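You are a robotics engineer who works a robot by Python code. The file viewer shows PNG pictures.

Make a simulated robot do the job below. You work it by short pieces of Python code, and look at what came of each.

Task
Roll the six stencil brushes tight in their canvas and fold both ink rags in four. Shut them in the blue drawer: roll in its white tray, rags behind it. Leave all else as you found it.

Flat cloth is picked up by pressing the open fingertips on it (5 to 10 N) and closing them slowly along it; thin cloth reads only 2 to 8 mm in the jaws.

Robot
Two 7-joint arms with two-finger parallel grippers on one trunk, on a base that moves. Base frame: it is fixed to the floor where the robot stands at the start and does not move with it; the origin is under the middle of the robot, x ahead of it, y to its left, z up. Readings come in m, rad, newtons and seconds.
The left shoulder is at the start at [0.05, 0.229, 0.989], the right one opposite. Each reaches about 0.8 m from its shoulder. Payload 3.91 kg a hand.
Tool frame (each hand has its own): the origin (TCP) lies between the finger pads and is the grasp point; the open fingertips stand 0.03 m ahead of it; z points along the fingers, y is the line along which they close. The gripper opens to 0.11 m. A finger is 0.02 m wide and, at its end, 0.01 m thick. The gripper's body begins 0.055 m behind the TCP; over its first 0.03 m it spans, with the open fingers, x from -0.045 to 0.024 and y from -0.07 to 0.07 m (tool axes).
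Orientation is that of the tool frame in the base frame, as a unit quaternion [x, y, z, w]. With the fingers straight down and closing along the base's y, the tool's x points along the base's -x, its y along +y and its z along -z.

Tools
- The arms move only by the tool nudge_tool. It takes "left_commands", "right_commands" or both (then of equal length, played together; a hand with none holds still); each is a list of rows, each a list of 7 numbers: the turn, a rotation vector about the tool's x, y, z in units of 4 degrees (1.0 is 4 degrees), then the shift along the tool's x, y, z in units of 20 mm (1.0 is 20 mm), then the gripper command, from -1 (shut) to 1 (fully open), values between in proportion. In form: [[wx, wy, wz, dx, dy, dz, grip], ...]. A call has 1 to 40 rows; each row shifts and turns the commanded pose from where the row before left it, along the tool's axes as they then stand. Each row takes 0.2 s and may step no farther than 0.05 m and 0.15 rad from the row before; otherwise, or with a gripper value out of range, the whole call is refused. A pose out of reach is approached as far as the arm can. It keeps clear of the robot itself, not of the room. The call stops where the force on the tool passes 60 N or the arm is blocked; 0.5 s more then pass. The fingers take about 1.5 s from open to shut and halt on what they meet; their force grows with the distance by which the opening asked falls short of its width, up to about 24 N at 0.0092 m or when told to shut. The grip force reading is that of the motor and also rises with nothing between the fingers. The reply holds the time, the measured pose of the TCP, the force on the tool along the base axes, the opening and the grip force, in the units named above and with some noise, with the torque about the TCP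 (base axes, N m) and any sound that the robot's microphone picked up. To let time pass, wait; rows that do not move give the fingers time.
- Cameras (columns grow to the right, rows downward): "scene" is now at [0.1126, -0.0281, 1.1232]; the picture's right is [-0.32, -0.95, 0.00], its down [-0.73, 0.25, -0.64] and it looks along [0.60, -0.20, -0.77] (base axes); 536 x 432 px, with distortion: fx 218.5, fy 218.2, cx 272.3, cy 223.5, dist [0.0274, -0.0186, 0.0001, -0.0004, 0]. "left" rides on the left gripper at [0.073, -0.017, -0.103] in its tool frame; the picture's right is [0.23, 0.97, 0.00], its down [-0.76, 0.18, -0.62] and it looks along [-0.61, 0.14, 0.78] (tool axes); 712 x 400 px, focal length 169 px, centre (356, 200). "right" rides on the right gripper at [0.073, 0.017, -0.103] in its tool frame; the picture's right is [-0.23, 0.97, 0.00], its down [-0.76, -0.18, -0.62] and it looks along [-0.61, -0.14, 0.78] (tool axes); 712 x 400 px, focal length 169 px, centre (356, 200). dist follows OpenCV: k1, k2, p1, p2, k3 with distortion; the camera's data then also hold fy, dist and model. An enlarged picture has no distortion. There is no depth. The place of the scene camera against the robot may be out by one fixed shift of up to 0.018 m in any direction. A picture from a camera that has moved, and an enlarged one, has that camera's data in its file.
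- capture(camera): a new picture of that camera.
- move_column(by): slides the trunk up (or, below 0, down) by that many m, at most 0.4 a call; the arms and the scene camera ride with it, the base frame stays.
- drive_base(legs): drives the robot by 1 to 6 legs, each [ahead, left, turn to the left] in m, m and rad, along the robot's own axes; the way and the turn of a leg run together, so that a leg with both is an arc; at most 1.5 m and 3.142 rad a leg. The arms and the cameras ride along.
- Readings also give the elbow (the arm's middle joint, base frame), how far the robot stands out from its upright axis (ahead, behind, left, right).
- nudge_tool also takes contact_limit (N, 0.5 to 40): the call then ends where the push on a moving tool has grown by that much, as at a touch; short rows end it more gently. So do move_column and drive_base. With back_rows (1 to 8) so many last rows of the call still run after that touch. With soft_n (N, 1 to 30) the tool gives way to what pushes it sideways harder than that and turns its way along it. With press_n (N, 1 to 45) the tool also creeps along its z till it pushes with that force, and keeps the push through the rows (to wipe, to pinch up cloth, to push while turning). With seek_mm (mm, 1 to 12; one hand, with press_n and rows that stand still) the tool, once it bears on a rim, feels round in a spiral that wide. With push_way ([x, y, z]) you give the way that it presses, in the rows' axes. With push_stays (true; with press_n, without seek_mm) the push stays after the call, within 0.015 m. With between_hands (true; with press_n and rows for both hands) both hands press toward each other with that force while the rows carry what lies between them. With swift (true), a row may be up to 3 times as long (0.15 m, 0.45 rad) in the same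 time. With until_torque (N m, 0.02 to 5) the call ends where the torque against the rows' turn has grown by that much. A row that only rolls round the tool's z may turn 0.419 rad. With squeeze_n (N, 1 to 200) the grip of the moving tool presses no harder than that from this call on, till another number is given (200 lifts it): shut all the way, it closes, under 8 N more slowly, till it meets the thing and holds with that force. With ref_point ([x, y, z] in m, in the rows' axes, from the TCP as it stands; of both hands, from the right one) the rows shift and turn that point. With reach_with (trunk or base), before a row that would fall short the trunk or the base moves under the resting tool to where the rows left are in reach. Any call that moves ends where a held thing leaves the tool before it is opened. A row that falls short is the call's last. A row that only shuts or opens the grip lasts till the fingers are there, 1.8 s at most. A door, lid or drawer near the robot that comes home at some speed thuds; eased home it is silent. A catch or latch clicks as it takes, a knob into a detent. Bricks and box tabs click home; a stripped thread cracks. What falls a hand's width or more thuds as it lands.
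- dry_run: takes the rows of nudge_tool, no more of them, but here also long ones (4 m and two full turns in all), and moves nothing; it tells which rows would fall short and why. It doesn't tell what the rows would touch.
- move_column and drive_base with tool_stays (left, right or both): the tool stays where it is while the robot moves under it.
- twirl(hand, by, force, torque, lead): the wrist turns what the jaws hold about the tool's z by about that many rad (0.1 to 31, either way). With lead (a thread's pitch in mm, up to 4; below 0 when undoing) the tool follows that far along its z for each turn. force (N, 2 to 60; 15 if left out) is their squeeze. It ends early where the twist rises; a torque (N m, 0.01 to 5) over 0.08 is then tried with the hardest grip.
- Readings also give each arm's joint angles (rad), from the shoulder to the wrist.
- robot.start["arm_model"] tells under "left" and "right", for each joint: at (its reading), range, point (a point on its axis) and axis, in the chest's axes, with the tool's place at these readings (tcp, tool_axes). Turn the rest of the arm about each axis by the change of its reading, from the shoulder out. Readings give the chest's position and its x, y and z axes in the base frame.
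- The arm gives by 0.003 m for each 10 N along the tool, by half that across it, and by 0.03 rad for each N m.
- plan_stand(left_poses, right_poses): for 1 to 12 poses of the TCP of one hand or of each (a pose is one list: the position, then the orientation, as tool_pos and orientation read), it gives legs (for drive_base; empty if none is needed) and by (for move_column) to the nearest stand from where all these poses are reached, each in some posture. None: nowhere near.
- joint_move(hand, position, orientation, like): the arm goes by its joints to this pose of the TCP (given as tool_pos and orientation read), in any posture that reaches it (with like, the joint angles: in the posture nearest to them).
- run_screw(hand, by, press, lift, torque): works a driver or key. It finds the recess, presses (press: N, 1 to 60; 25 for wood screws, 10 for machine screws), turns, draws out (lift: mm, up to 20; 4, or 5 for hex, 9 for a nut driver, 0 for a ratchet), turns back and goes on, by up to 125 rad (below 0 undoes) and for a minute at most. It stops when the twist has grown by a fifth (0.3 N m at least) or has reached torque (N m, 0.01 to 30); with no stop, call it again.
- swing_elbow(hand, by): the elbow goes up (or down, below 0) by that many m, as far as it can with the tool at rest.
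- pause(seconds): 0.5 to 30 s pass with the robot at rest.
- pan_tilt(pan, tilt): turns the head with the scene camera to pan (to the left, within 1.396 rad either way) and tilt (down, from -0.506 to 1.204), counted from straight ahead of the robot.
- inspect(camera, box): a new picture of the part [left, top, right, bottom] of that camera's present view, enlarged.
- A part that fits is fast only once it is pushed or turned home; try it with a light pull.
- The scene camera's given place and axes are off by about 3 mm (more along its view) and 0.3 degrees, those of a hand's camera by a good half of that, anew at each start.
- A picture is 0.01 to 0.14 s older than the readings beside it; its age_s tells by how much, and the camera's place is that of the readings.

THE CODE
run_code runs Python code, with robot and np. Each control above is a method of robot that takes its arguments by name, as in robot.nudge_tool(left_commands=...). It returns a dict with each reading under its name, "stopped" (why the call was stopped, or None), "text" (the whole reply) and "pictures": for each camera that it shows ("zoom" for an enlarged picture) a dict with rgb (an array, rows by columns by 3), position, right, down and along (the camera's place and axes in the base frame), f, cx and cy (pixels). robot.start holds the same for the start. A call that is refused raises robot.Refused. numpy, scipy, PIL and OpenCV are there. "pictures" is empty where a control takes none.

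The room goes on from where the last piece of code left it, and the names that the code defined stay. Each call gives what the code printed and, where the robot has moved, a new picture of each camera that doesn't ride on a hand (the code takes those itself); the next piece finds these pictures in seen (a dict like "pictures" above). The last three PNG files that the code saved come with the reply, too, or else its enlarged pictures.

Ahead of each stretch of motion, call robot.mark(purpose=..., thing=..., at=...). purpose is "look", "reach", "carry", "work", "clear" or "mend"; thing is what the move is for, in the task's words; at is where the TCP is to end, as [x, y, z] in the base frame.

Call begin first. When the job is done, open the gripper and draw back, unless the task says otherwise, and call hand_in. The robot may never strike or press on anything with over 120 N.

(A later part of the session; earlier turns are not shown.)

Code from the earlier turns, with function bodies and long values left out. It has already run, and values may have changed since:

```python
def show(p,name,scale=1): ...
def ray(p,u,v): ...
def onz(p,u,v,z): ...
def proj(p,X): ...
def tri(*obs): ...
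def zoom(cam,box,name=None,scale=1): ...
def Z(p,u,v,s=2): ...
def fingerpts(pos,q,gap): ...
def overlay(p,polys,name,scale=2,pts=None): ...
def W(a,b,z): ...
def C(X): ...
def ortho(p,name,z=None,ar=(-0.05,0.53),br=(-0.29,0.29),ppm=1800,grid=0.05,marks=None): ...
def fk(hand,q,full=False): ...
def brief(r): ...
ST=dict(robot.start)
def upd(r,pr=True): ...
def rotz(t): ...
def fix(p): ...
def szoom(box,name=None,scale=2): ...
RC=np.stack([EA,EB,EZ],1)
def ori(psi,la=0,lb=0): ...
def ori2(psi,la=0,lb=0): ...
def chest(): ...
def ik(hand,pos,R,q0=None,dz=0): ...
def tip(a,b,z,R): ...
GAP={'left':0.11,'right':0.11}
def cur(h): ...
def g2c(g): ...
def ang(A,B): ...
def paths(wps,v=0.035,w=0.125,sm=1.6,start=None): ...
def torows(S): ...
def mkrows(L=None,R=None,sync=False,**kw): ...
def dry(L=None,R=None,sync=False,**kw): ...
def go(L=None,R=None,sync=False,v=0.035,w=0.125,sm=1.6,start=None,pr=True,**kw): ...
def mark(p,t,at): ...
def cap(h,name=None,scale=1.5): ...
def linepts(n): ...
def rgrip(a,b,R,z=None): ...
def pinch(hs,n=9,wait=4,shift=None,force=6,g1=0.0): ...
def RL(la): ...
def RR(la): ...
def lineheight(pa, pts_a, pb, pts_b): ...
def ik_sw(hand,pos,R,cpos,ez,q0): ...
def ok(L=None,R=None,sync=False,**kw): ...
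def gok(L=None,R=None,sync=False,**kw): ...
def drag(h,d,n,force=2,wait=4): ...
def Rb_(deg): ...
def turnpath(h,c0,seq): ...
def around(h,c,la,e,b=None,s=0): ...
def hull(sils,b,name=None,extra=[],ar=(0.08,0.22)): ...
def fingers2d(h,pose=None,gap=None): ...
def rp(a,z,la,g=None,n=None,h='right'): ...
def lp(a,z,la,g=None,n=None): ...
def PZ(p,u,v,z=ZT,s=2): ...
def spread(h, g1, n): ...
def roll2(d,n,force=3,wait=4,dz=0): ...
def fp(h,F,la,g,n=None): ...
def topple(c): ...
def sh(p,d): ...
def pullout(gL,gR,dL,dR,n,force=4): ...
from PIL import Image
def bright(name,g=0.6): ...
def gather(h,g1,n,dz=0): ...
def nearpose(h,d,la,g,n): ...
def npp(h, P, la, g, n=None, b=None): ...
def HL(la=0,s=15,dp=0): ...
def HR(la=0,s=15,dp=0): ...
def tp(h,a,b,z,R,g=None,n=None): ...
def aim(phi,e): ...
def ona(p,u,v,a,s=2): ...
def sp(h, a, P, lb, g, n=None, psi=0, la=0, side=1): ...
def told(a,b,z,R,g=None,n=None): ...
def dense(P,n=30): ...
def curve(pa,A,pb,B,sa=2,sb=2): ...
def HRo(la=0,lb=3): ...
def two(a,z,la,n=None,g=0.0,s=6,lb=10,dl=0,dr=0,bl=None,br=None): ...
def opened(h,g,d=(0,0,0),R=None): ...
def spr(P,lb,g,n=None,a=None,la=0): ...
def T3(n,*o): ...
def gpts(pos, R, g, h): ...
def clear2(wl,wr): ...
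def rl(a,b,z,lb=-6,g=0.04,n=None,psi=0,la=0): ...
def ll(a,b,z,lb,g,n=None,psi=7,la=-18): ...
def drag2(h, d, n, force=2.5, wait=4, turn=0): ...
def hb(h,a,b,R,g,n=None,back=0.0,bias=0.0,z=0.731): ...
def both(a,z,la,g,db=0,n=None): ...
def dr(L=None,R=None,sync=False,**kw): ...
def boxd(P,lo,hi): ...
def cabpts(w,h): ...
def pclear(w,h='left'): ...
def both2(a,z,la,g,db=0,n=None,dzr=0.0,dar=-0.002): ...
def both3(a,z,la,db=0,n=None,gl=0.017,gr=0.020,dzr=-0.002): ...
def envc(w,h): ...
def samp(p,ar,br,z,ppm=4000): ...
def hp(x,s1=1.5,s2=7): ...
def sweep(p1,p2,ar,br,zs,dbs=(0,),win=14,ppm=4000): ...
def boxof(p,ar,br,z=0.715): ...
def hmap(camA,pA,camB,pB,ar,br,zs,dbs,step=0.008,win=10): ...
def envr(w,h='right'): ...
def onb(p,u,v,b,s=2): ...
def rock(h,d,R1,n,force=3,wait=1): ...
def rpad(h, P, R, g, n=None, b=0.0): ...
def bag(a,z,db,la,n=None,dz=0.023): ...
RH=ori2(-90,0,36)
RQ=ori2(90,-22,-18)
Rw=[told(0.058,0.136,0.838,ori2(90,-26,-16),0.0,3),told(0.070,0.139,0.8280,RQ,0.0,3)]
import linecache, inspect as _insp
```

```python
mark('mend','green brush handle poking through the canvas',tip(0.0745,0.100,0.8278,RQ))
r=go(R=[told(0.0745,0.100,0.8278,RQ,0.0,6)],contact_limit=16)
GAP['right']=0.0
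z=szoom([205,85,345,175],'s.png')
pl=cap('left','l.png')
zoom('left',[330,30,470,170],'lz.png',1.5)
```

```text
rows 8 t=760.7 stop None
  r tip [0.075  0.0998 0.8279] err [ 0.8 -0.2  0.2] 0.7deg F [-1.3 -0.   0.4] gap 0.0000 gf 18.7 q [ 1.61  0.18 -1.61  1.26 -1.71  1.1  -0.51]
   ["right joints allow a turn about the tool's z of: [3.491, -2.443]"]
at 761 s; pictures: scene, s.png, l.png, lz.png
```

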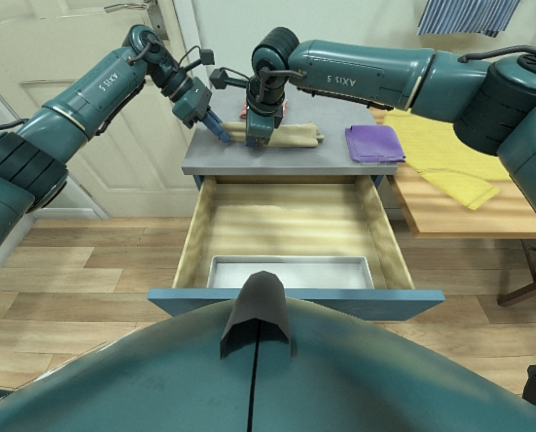

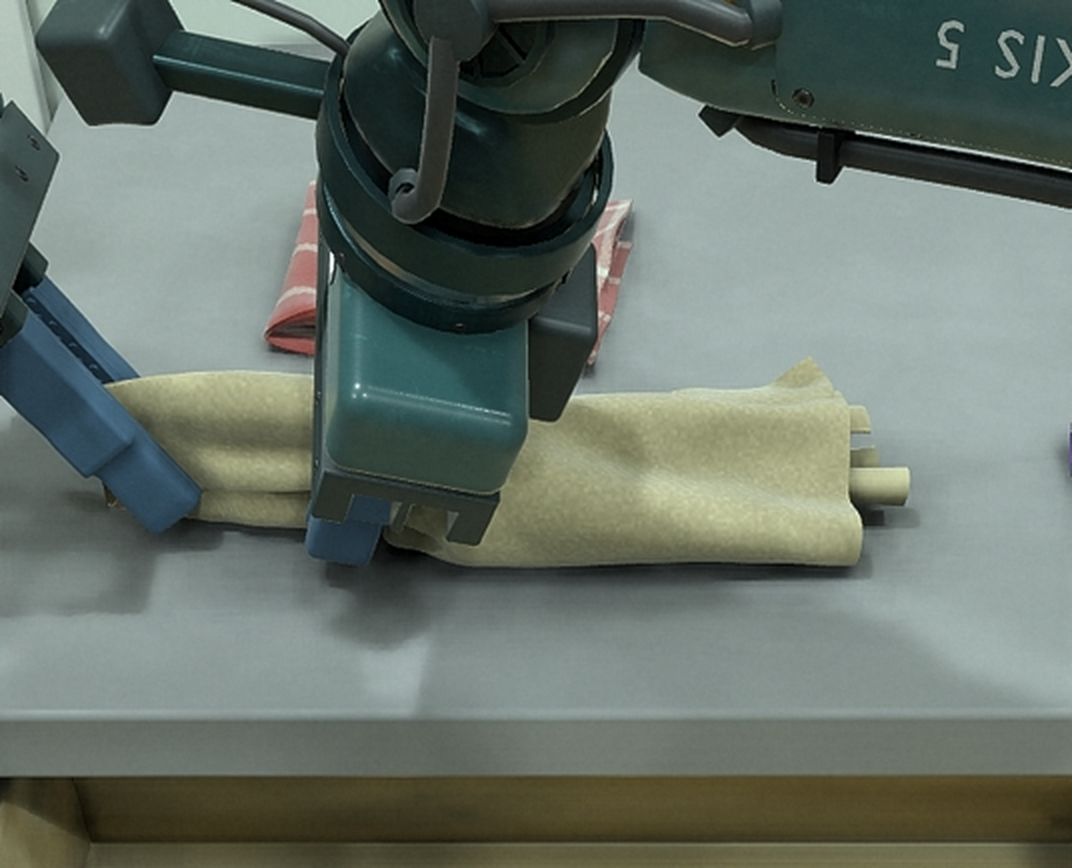

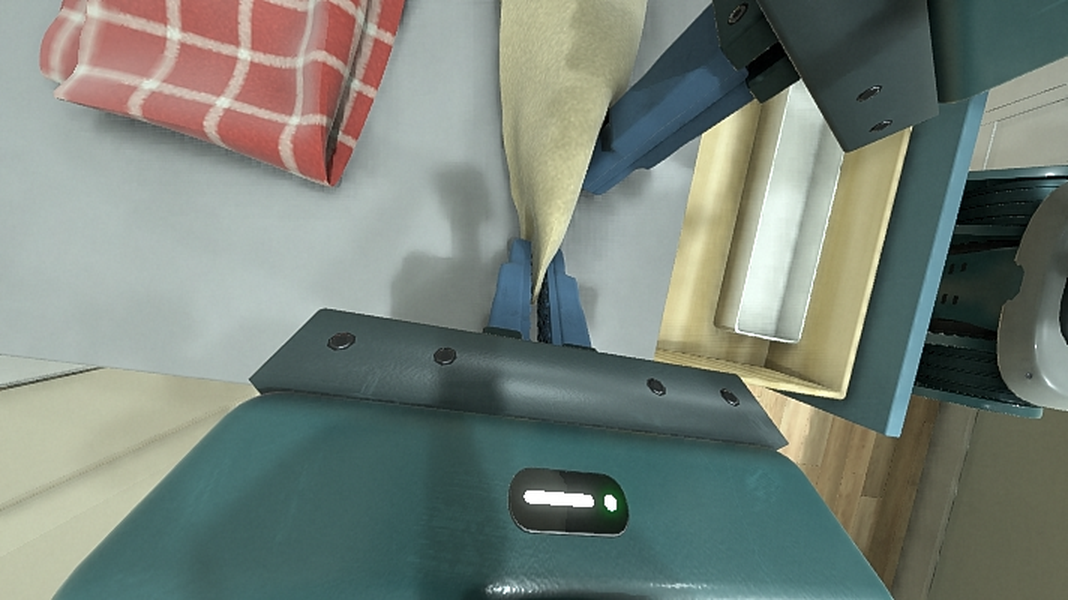

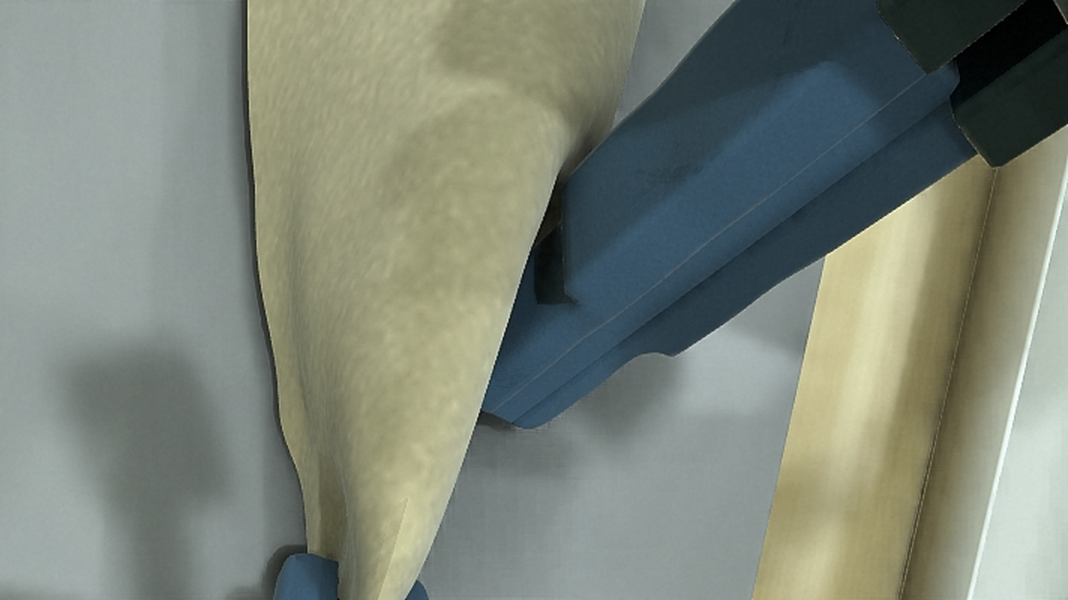

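```python
z=szoom([235,125,285,160],'s.png')
z2=szoom([295,110,345,160],'s2.png')
```

```text
at 761 s; pictures: s.png, s2.png
```

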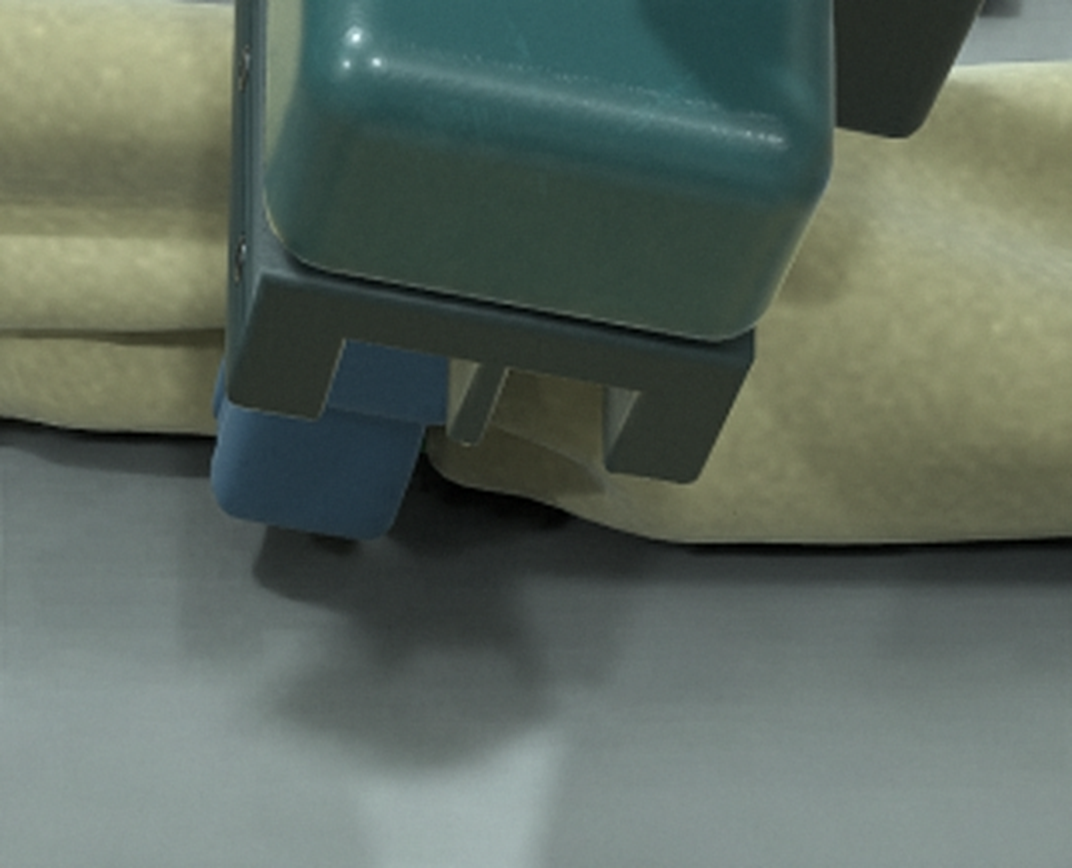

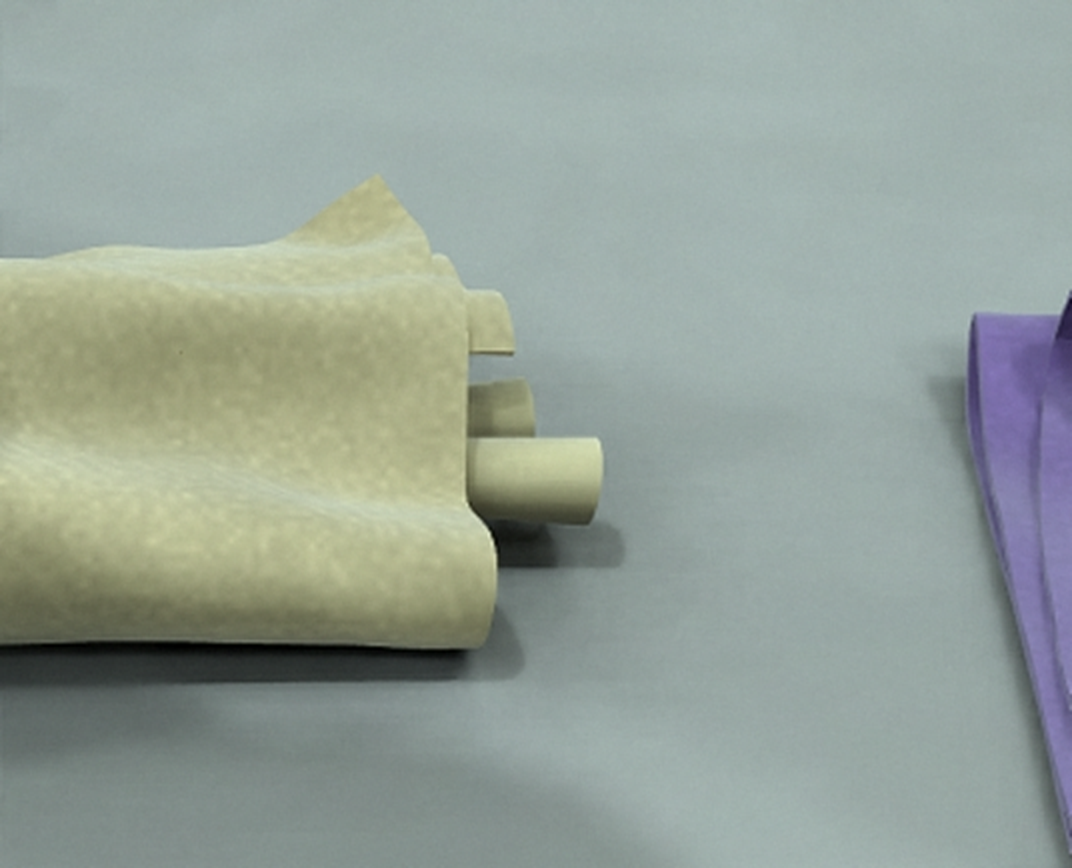

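```python
z=szoom([248,137,272,153])
im=z['rgb'].astype(float)/255
Image.fromarray((np.clip(im**0.5,0,1)*255).astype(np.uint8)).resize((1072,int(1072*im.shape[0]/im.shape[1])),Image.LANCZOS).save('s.png')
z=zoom('left',[385,60,425,130])
im=z['rgb'].astype(float)/255
Image.fromarray((np.clip(im**0.5,0,1)*255).astype(np.uint8)).save('l.png')
```

```text
at 761 s; pictures: s.png, l.png
```

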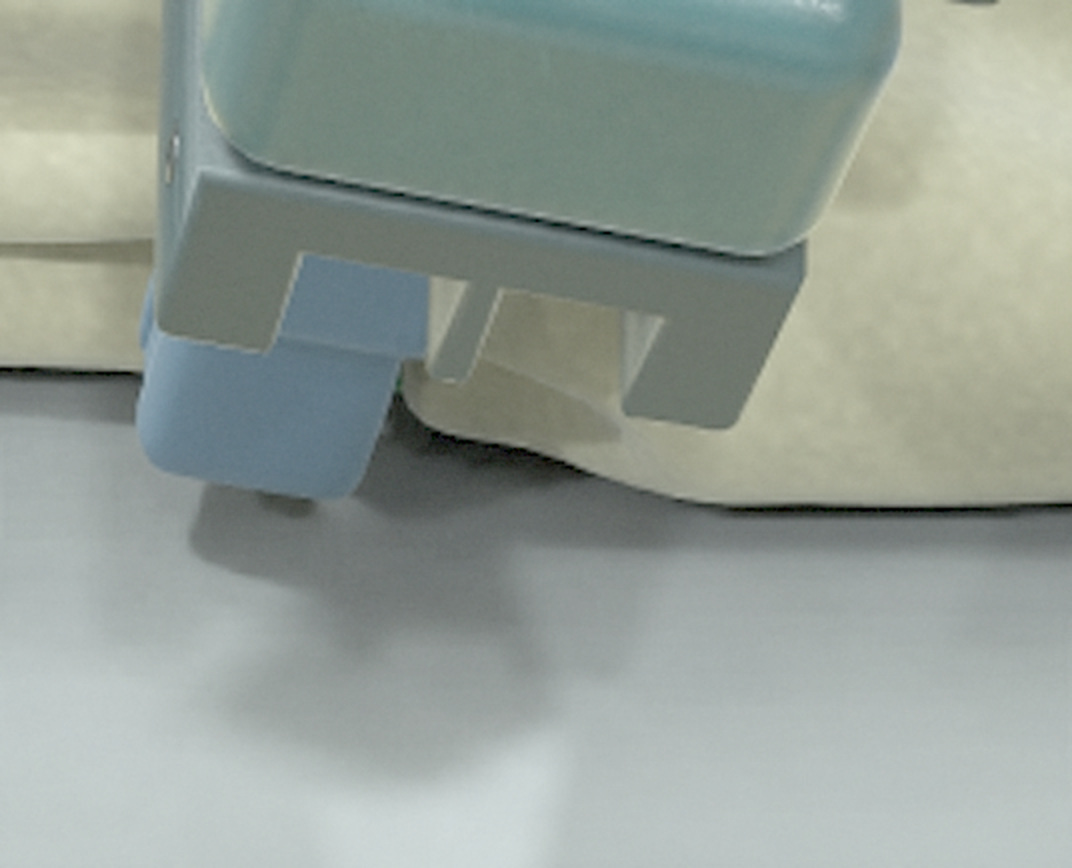

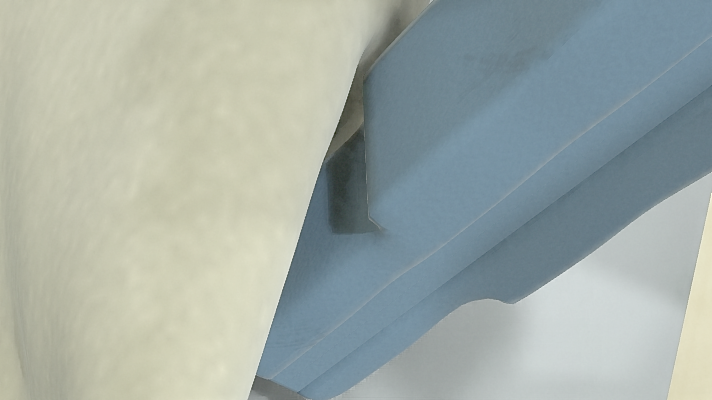

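```python
mark('mend','green brush handle poking through the canvas',tip(0.076,0.088,0.8278,RQ))
r=go(R=[told(0.076,0.088,0.8278,RQ,0.0,4)],contact_limit=14)
GAP['right']=0.0
z=szoom([205,85,345,175],'s.png')
z=szoom([250,134,280,154])
im=z['rgb'].astype(float)/255
Image.fromarray((np.clip(im**0.5,0,1)*255).astype(np.uint8)).resize((1072,int(1072*im.shape[0]/im.shape[1])),Image.LANCZOS).save('s2.png')
pl=cap('left','l.png')
```

```text
rows 6 t=762.6 stop None
  r tip [0.0765 0.0882 0.8282] err [0.4 0.3 0.3] 0.3deg F [-1.3  0.1  0.4] gap 0.0000 gf 18.9 q [ 1.61  0.21 -1.61  1.29 -1.72  1.1  -0.5 ]
   ["right joints allow a turn about the tool's z of: [3.491, -2.443]"]
at 763 s; pictures: scene, s.png, s2.png, l.png
```

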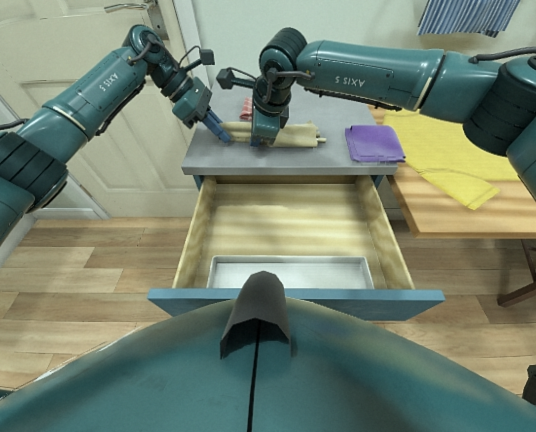

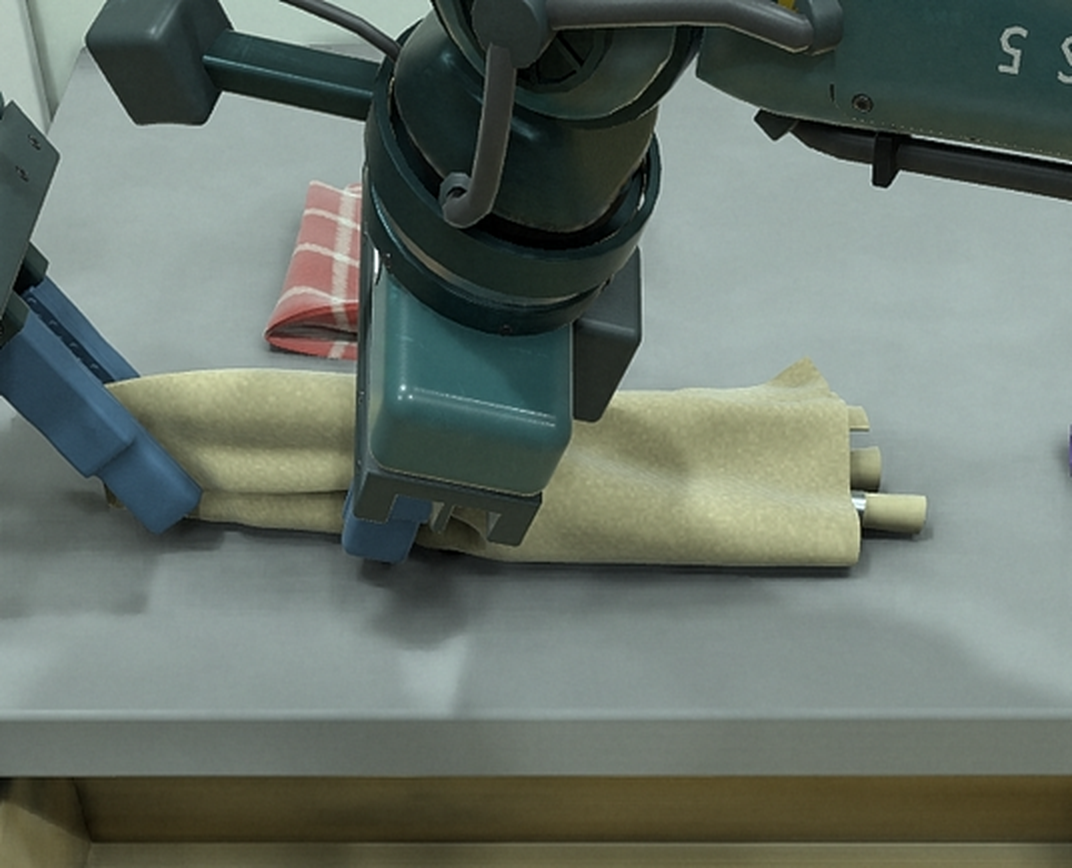

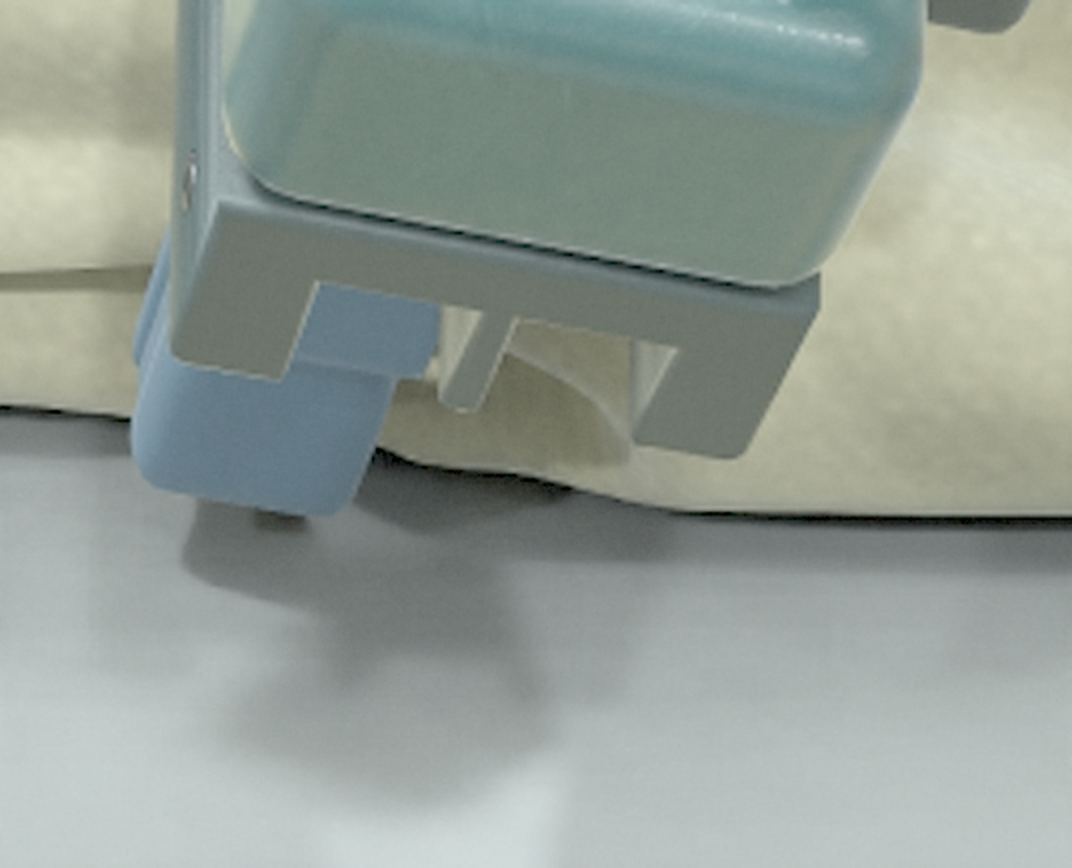

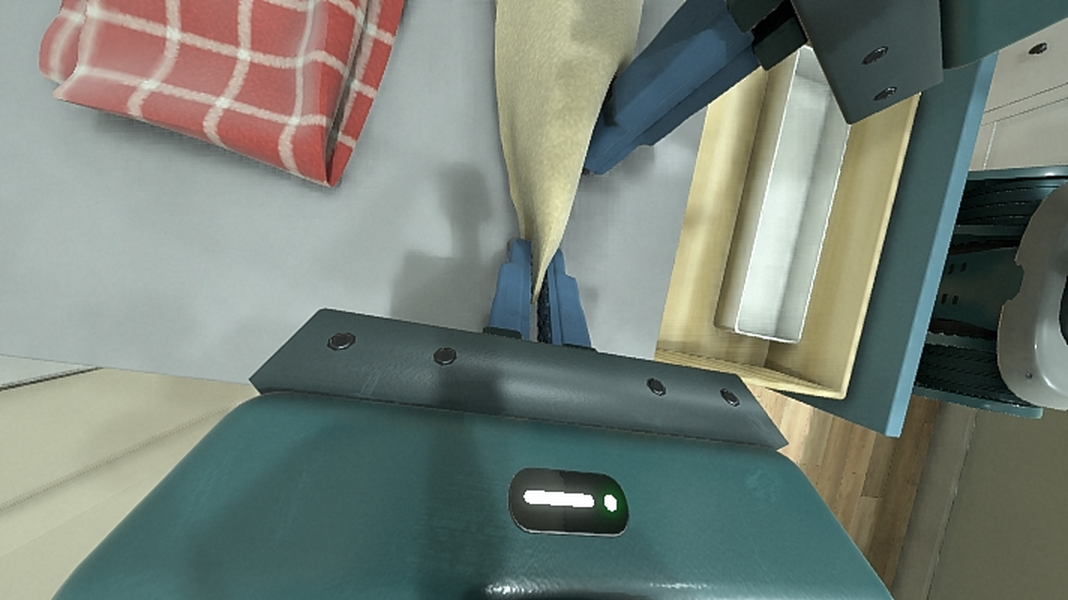

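```python
z=szoom([205,85,345,175])
for n,(u,v,zz) in {'green head end':(926,515,0.829),'green ferrule':(862,505,0.829),'other head':(880,467,0.829),'canvas fr corner':(858,560,0.826),'canvas rear corner':(848,405,0.835),'rear flap':(805,358,0.824),'finger bottom':(385,560,0.826),'left end':(105,385,0.85),'front mid':(650,565,0.826),'rear mid':(650,392,0.838)}.items():
    print(n,PZ(z,u,v,zz).round(4))
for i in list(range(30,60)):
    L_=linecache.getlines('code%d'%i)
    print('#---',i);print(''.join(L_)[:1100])
```

```text
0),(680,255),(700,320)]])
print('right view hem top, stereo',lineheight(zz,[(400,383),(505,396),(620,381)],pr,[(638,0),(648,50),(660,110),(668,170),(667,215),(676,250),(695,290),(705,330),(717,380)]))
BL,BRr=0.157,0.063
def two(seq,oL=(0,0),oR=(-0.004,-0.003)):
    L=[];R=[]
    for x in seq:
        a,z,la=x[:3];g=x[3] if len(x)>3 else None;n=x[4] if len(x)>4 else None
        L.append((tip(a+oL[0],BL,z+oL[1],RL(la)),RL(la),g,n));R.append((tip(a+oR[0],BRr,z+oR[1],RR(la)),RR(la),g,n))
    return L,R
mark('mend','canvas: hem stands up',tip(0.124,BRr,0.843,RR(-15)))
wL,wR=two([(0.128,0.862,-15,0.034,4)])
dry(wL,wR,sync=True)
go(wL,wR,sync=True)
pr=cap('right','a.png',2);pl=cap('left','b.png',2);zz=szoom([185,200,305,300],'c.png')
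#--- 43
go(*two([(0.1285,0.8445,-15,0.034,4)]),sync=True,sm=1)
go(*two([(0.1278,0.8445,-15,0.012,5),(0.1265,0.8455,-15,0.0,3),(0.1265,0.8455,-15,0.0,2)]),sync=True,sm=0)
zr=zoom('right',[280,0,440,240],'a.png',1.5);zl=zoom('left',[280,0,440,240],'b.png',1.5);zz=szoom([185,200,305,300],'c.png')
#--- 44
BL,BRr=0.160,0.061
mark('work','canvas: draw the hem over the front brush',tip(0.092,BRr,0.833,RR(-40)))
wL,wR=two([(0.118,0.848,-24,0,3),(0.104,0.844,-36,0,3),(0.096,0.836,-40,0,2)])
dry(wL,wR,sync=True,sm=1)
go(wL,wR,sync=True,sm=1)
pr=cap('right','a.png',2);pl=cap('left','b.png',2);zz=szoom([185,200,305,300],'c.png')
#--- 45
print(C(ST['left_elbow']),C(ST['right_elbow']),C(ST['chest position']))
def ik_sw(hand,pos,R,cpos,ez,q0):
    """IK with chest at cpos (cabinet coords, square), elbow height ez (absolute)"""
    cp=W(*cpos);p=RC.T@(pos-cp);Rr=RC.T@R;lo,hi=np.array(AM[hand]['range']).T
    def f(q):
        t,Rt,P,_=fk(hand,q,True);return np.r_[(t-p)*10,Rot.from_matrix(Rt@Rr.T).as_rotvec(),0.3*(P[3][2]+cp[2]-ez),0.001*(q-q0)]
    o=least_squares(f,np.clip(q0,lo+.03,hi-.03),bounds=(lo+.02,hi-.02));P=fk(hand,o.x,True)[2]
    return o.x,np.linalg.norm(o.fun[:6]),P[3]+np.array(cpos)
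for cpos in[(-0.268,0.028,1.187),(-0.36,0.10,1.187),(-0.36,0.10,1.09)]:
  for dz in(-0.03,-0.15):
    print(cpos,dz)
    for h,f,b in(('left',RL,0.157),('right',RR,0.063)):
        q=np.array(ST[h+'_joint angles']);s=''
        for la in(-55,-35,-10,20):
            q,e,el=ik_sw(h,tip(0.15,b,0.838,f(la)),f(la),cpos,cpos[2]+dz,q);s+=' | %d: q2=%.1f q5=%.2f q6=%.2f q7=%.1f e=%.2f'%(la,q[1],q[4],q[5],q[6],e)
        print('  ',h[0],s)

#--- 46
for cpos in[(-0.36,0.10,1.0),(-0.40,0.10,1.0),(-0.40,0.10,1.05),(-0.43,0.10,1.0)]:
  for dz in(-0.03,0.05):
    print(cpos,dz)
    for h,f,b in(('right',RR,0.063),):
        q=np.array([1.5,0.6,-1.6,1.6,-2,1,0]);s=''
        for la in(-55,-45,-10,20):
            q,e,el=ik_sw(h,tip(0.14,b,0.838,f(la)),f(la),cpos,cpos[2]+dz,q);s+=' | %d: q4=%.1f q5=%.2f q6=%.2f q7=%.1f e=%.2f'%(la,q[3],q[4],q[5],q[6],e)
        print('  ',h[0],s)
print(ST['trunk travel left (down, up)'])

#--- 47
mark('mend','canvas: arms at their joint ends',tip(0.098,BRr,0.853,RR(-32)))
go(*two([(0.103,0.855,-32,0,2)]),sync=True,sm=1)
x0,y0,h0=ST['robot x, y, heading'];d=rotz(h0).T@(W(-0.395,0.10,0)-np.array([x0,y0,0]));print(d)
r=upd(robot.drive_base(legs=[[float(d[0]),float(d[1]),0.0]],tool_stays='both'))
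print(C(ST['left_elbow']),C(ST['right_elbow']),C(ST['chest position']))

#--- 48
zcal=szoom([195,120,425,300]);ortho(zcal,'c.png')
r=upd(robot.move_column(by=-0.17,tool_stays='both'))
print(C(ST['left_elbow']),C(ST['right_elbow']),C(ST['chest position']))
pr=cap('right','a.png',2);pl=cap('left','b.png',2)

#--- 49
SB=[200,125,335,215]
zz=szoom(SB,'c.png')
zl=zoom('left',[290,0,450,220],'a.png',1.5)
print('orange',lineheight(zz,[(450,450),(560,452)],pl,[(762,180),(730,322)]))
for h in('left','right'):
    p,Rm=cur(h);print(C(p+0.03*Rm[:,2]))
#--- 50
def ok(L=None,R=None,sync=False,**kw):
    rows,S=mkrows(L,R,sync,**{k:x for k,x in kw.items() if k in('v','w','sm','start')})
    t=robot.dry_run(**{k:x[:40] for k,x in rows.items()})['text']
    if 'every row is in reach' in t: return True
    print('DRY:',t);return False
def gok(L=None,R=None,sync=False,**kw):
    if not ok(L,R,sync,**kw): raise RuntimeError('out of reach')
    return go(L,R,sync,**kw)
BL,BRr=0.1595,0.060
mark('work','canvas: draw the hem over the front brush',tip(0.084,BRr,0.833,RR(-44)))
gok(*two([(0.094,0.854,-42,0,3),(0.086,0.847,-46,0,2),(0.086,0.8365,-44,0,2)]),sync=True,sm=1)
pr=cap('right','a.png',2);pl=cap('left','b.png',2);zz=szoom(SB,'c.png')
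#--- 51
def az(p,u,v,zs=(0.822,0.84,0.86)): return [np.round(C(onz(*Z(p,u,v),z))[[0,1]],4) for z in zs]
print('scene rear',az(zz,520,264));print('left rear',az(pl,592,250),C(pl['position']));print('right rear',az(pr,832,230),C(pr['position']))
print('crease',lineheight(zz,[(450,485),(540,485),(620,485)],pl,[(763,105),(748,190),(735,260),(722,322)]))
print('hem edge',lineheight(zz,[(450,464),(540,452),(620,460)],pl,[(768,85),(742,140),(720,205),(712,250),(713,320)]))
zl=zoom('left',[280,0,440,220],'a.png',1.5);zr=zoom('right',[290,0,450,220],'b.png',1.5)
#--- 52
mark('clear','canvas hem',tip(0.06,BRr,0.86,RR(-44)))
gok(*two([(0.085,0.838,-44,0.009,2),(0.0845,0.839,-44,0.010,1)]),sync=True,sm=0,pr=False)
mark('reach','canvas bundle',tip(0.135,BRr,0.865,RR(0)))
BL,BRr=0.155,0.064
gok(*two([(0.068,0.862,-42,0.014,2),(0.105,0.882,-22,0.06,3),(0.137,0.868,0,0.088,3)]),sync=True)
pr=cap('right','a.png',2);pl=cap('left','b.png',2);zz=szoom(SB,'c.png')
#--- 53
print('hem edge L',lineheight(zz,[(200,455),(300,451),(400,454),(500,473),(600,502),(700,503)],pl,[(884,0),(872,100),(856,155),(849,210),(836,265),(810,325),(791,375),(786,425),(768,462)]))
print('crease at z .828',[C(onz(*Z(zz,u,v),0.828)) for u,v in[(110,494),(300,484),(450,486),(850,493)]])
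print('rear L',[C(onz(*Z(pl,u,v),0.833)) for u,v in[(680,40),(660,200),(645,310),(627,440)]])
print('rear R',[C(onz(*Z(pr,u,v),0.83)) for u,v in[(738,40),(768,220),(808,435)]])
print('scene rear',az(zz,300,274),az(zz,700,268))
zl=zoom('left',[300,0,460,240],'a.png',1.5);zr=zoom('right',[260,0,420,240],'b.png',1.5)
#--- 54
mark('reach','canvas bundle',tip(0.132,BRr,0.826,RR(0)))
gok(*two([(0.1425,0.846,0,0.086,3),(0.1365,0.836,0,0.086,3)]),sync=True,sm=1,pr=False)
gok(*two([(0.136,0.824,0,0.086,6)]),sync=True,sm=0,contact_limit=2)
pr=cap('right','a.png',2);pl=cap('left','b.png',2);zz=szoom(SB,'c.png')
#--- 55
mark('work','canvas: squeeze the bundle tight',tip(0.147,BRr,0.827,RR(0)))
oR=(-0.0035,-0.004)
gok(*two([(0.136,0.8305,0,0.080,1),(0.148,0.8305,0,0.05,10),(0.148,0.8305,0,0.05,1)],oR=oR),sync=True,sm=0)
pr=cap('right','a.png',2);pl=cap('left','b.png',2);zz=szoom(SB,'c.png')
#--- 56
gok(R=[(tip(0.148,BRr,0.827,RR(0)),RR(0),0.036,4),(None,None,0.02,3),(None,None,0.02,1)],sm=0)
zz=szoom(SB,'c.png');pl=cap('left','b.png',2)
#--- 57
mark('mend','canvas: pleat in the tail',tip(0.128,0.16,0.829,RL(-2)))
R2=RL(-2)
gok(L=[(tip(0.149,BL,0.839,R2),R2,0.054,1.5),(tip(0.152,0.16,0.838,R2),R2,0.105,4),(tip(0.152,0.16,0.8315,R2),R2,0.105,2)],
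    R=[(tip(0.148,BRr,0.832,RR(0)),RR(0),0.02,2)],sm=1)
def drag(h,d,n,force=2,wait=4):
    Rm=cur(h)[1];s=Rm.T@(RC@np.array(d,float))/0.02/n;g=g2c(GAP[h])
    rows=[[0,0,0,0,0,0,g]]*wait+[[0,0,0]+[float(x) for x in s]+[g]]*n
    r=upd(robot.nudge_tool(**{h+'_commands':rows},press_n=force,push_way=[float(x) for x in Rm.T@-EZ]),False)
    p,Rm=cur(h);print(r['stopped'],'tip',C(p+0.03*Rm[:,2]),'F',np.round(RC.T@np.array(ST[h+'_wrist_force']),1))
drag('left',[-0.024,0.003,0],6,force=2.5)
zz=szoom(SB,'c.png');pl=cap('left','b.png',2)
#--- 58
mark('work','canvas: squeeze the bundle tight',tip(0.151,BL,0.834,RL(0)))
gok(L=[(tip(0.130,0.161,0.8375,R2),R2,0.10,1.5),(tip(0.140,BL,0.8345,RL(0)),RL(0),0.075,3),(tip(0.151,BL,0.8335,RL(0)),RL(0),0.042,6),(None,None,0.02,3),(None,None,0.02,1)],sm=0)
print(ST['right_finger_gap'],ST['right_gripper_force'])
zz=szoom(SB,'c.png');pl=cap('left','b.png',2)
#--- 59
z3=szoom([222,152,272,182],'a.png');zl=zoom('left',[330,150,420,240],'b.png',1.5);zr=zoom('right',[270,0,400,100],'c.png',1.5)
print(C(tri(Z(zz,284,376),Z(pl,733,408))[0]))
at 763 s; pictures: 1289_zoom.png
```

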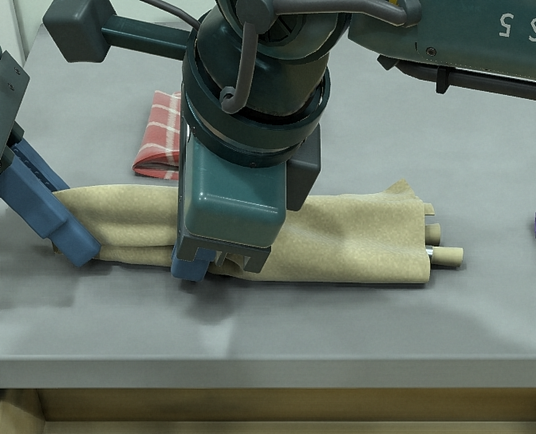

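```python
for n,(u,v,zz) in {'green head end':(926,515,0.829),'green ferrule':(862,505,0.829),'other head':(880,467,0.829),'canvas fr corner':(858,560,0.826),'canvas rear corner':(848,405,0.835),'rear flap':(805,358,0.824),'finger bottom':(385,560,0.826),'left end':(105,385,0.85),'front mid':(650,565,0.826),'rear mid':(650,392,0.838)}.items():
    print(n,PZ(z,u,v,zz).round(4))
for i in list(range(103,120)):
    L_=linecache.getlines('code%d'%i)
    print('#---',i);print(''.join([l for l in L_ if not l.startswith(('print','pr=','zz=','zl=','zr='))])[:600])
```

```text
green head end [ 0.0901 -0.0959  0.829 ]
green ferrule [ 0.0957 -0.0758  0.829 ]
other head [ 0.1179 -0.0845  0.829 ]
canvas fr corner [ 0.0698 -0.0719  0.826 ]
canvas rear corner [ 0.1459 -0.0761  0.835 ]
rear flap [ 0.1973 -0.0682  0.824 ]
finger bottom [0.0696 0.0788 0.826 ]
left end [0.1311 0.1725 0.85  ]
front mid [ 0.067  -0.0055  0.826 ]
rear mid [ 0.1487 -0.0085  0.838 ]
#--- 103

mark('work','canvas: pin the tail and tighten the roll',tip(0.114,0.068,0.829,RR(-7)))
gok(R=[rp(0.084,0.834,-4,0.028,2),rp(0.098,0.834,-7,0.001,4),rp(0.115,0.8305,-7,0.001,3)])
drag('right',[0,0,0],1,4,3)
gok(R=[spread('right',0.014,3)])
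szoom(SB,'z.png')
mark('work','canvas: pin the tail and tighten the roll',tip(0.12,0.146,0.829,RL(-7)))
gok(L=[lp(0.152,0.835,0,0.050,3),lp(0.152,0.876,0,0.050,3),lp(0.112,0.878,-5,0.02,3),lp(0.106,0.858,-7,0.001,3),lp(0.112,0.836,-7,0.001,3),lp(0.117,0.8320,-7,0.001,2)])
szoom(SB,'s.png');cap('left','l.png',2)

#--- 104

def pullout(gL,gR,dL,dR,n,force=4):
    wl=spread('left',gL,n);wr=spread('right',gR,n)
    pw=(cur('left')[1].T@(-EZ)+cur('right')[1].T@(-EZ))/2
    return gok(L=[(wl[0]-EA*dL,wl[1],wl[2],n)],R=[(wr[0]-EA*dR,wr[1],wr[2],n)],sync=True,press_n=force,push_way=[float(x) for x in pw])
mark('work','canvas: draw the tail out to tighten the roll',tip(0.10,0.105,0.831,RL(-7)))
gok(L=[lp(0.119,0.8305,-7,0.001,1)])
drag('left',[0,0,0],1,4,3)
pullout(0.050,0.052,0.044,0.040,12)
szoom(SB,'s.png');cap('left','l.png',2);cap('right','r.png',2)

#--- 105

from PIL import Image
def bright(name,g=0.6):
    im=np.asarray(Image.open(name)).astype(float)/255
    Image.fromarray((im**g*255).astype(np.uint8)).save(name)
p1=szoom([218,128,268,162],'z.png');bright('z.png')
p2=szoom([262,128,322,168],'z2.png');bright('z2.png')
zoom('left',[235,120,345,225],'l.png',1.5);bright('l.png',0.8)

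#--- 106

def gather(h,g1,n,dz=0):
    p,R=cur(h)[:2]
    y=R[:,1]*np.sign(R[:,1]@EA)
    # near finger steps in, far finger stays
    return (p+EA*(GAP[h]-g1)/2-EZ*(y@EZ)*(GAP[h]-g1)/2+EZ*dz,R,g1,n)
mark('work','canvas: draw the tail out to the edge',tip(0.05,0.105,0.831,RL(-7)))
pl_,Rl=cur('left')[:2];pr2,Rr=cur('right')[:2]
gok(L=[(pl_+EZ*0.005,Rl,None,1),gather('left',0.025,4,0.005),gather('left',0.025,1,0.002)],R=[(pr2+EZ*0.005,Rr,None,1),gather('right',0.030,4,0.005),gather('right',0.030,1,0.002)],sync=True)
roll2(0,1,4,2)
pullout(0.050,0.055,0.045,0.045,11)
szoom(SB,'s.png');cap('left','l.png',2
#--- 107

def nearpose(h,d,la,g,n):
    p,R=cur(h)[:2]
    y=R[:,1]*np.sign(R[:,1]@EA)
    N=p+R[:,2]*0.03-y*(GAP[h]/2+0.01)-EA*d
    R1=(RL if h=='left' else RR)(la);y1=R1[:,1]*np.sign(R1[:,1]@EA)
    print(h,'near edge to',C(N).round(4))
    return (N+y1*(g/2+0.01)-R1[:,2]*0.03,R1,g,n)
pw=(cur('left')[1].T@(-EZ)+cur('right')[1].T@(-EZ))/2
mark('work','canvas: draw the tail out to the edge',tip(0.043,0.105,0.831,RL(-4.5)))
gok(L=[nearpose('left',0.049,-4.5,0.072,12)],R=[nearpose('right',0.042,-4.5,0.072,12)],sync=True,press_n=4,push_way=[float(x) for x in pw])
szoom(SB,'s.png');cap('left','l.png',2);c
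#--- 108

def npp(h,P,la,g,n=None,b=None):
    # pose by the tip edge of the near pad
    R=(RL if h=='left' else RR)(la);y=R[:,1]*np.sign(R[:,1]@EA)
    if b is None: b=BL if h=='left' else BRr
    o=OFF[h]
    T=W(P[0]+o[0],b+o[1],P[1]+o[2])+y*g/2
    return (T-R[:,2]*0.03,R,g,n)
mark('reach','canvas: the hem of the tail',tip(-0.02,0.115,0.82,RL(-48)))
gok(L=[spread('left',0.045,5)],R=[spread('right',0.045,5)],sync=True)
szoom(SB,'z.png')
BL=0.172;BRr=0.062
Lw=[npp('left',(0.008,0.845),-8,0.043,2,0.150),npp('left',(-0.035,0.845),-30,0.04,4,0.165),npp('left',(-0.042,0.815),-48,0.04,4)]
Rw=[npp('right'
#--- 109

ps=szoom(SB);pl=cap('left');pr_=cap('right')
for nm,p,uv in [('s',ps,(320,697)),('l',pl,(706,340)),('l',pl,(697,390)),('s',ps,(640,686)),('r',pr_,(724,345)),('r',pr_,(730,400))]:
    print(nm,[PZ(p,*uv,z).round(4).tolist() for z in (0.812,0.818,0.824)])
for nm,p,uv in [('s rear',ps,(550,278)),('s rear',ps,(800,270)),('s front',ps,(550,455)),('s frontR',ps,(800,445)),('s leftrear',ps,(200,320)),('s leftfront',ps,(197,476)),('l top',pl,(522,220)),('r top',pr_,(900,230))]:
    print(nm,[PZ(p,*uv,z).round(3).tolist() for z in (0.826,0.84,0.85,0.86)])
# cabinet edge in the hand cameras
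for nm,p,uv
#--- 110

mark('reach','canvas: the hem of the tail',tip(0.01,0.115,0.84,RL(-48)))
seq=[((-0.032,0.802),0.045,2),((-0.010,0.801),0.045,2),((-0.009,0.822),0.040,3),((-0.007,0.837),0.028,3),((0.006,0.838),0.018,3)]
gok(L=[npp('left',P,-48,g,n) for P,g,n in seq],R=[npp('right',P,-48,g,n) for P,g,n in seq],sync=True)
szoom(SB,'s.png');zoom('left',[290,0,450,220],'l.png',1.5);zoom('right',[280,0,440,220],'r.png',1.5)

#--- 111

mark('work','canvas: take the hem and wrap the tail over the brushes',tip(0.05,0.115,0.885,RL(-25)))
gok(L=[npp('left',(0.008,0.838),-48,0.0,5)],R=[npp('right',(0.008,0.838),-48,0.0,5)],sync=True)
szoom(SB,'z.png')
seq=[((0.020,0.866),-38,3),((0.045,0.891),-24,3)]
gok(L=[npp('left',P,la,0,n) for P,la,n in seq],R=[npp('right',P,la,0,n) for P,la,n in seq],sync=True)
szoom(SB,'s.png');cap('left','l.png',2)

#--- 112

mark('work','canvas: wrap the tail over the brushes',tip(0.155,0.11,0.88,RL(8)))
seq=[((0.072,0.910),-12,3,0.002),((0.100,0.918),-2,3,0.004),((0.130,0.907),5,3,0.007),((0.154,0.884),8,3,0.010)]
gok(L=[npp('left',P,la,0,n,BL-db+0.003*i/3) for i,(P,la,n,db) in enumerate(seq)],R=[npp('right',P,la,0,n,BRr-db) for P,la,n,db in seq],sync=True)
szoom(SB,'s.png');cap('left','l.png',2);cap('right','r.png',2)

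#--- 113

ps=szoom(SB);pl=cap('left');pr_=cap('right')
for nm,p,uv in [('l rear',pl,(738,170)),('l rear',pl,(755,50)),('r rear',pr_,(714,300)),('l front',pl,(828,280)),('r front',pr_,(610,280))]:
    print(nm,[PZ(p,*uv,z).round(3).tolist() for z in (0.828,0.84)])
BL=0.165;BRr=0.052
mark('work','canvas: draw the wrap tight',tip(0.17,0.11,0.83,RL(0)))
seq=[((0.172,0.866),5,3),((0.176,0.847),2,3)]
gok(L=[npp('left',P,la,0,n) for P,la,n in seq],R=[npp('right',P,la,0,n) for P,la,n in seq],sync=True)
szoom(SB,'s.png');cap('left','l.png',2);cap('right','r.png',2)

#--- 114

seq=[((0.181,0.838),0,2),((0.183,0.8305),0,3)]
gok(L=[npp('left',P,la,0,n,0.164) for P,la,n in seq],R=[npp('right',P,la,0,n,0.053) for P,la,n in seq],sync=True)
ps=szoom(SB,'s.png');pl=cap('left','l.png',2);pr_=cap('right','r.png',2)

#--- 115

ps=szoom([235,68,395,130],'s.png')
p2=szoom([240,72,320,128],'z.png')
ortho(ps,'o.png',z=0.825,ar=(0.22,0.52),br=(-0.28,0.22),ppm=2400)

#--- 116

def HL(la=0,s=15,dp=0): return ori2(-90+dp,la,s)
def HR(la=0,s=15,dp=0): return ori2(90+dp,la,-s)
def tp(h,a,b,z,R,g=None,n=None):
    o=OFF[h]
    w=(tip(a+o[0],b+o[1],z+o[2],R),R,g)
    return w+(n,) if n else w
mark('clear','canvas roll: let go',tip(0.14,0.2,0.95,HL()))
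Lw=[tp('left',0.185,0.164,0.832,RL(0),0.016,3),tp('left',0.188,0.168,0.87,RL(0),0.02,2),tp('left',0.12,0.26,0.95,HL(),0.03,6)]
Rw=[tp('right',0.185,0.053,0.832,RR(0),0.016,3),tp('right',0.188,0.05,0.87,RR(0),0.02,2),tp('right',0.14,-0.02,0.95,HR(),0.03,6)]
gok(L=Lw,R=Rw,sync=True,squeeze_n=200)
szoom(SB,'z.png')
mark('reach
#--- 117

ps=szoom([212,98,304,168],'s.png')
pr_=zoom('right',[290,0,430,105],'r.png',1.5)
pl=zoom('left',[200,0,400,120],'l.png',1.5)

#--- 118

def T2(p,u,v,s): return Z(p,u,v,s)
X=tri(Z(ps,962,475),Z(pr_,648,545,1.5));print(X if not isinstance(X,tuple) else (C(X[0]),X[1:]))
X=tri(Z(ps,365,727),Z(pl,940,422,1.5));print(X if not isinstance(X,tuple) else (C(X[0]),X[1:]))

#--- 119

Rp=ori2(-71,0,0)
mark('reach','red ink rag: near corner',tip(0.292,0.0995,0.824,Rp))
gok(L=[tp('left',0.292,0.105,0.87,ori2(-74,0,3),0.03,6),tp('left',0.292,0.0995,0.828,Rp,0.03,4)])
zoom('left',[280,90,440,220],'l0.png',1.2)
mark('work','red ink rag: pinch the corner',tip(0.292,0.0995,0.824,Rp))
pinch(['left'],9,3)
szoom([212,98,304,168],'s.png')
at 763 s; pictures: none, as the robot has not moved
```

```python
BL,BRr=0.105,-0.003
mark('reach','canvas: the outer hem',tip(0.135,BRr,0.885,RR(-8)))
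Rw=[told(0.068,0.090,0.836,RQ,0.0,2),told(0.070,0.065,0.872,ori2(90,-18,-21),0.01,3),tp('right',0.135,BRr,0.885,RR(-8),0.03,4)]
print(dr(R=Rw))
gok(R=Rw)
z=szoom([205,85,345,175],'s.png');pr_=cap('right','r.png',2);pl=cap('left','l.png',2)
```

```text
(11, 'OK')
rows 11 t=765.2 stop None
  r tip [ 0.1313 -0.0036  0.8807] err [-0.7 -0.7 -0.8] 0.4deg F [-1.4 -0.2  0.3] gap 0.0294 gf 0.0 q [ 1.62  0.2  -1.41  0.74 -1.34  1.38 -1.07]
   ["right joints allow a turn about the tool's z of: [4.189, -1.92]"]
at 765 s; pictures: scene, s.png, r.png, l.png
```

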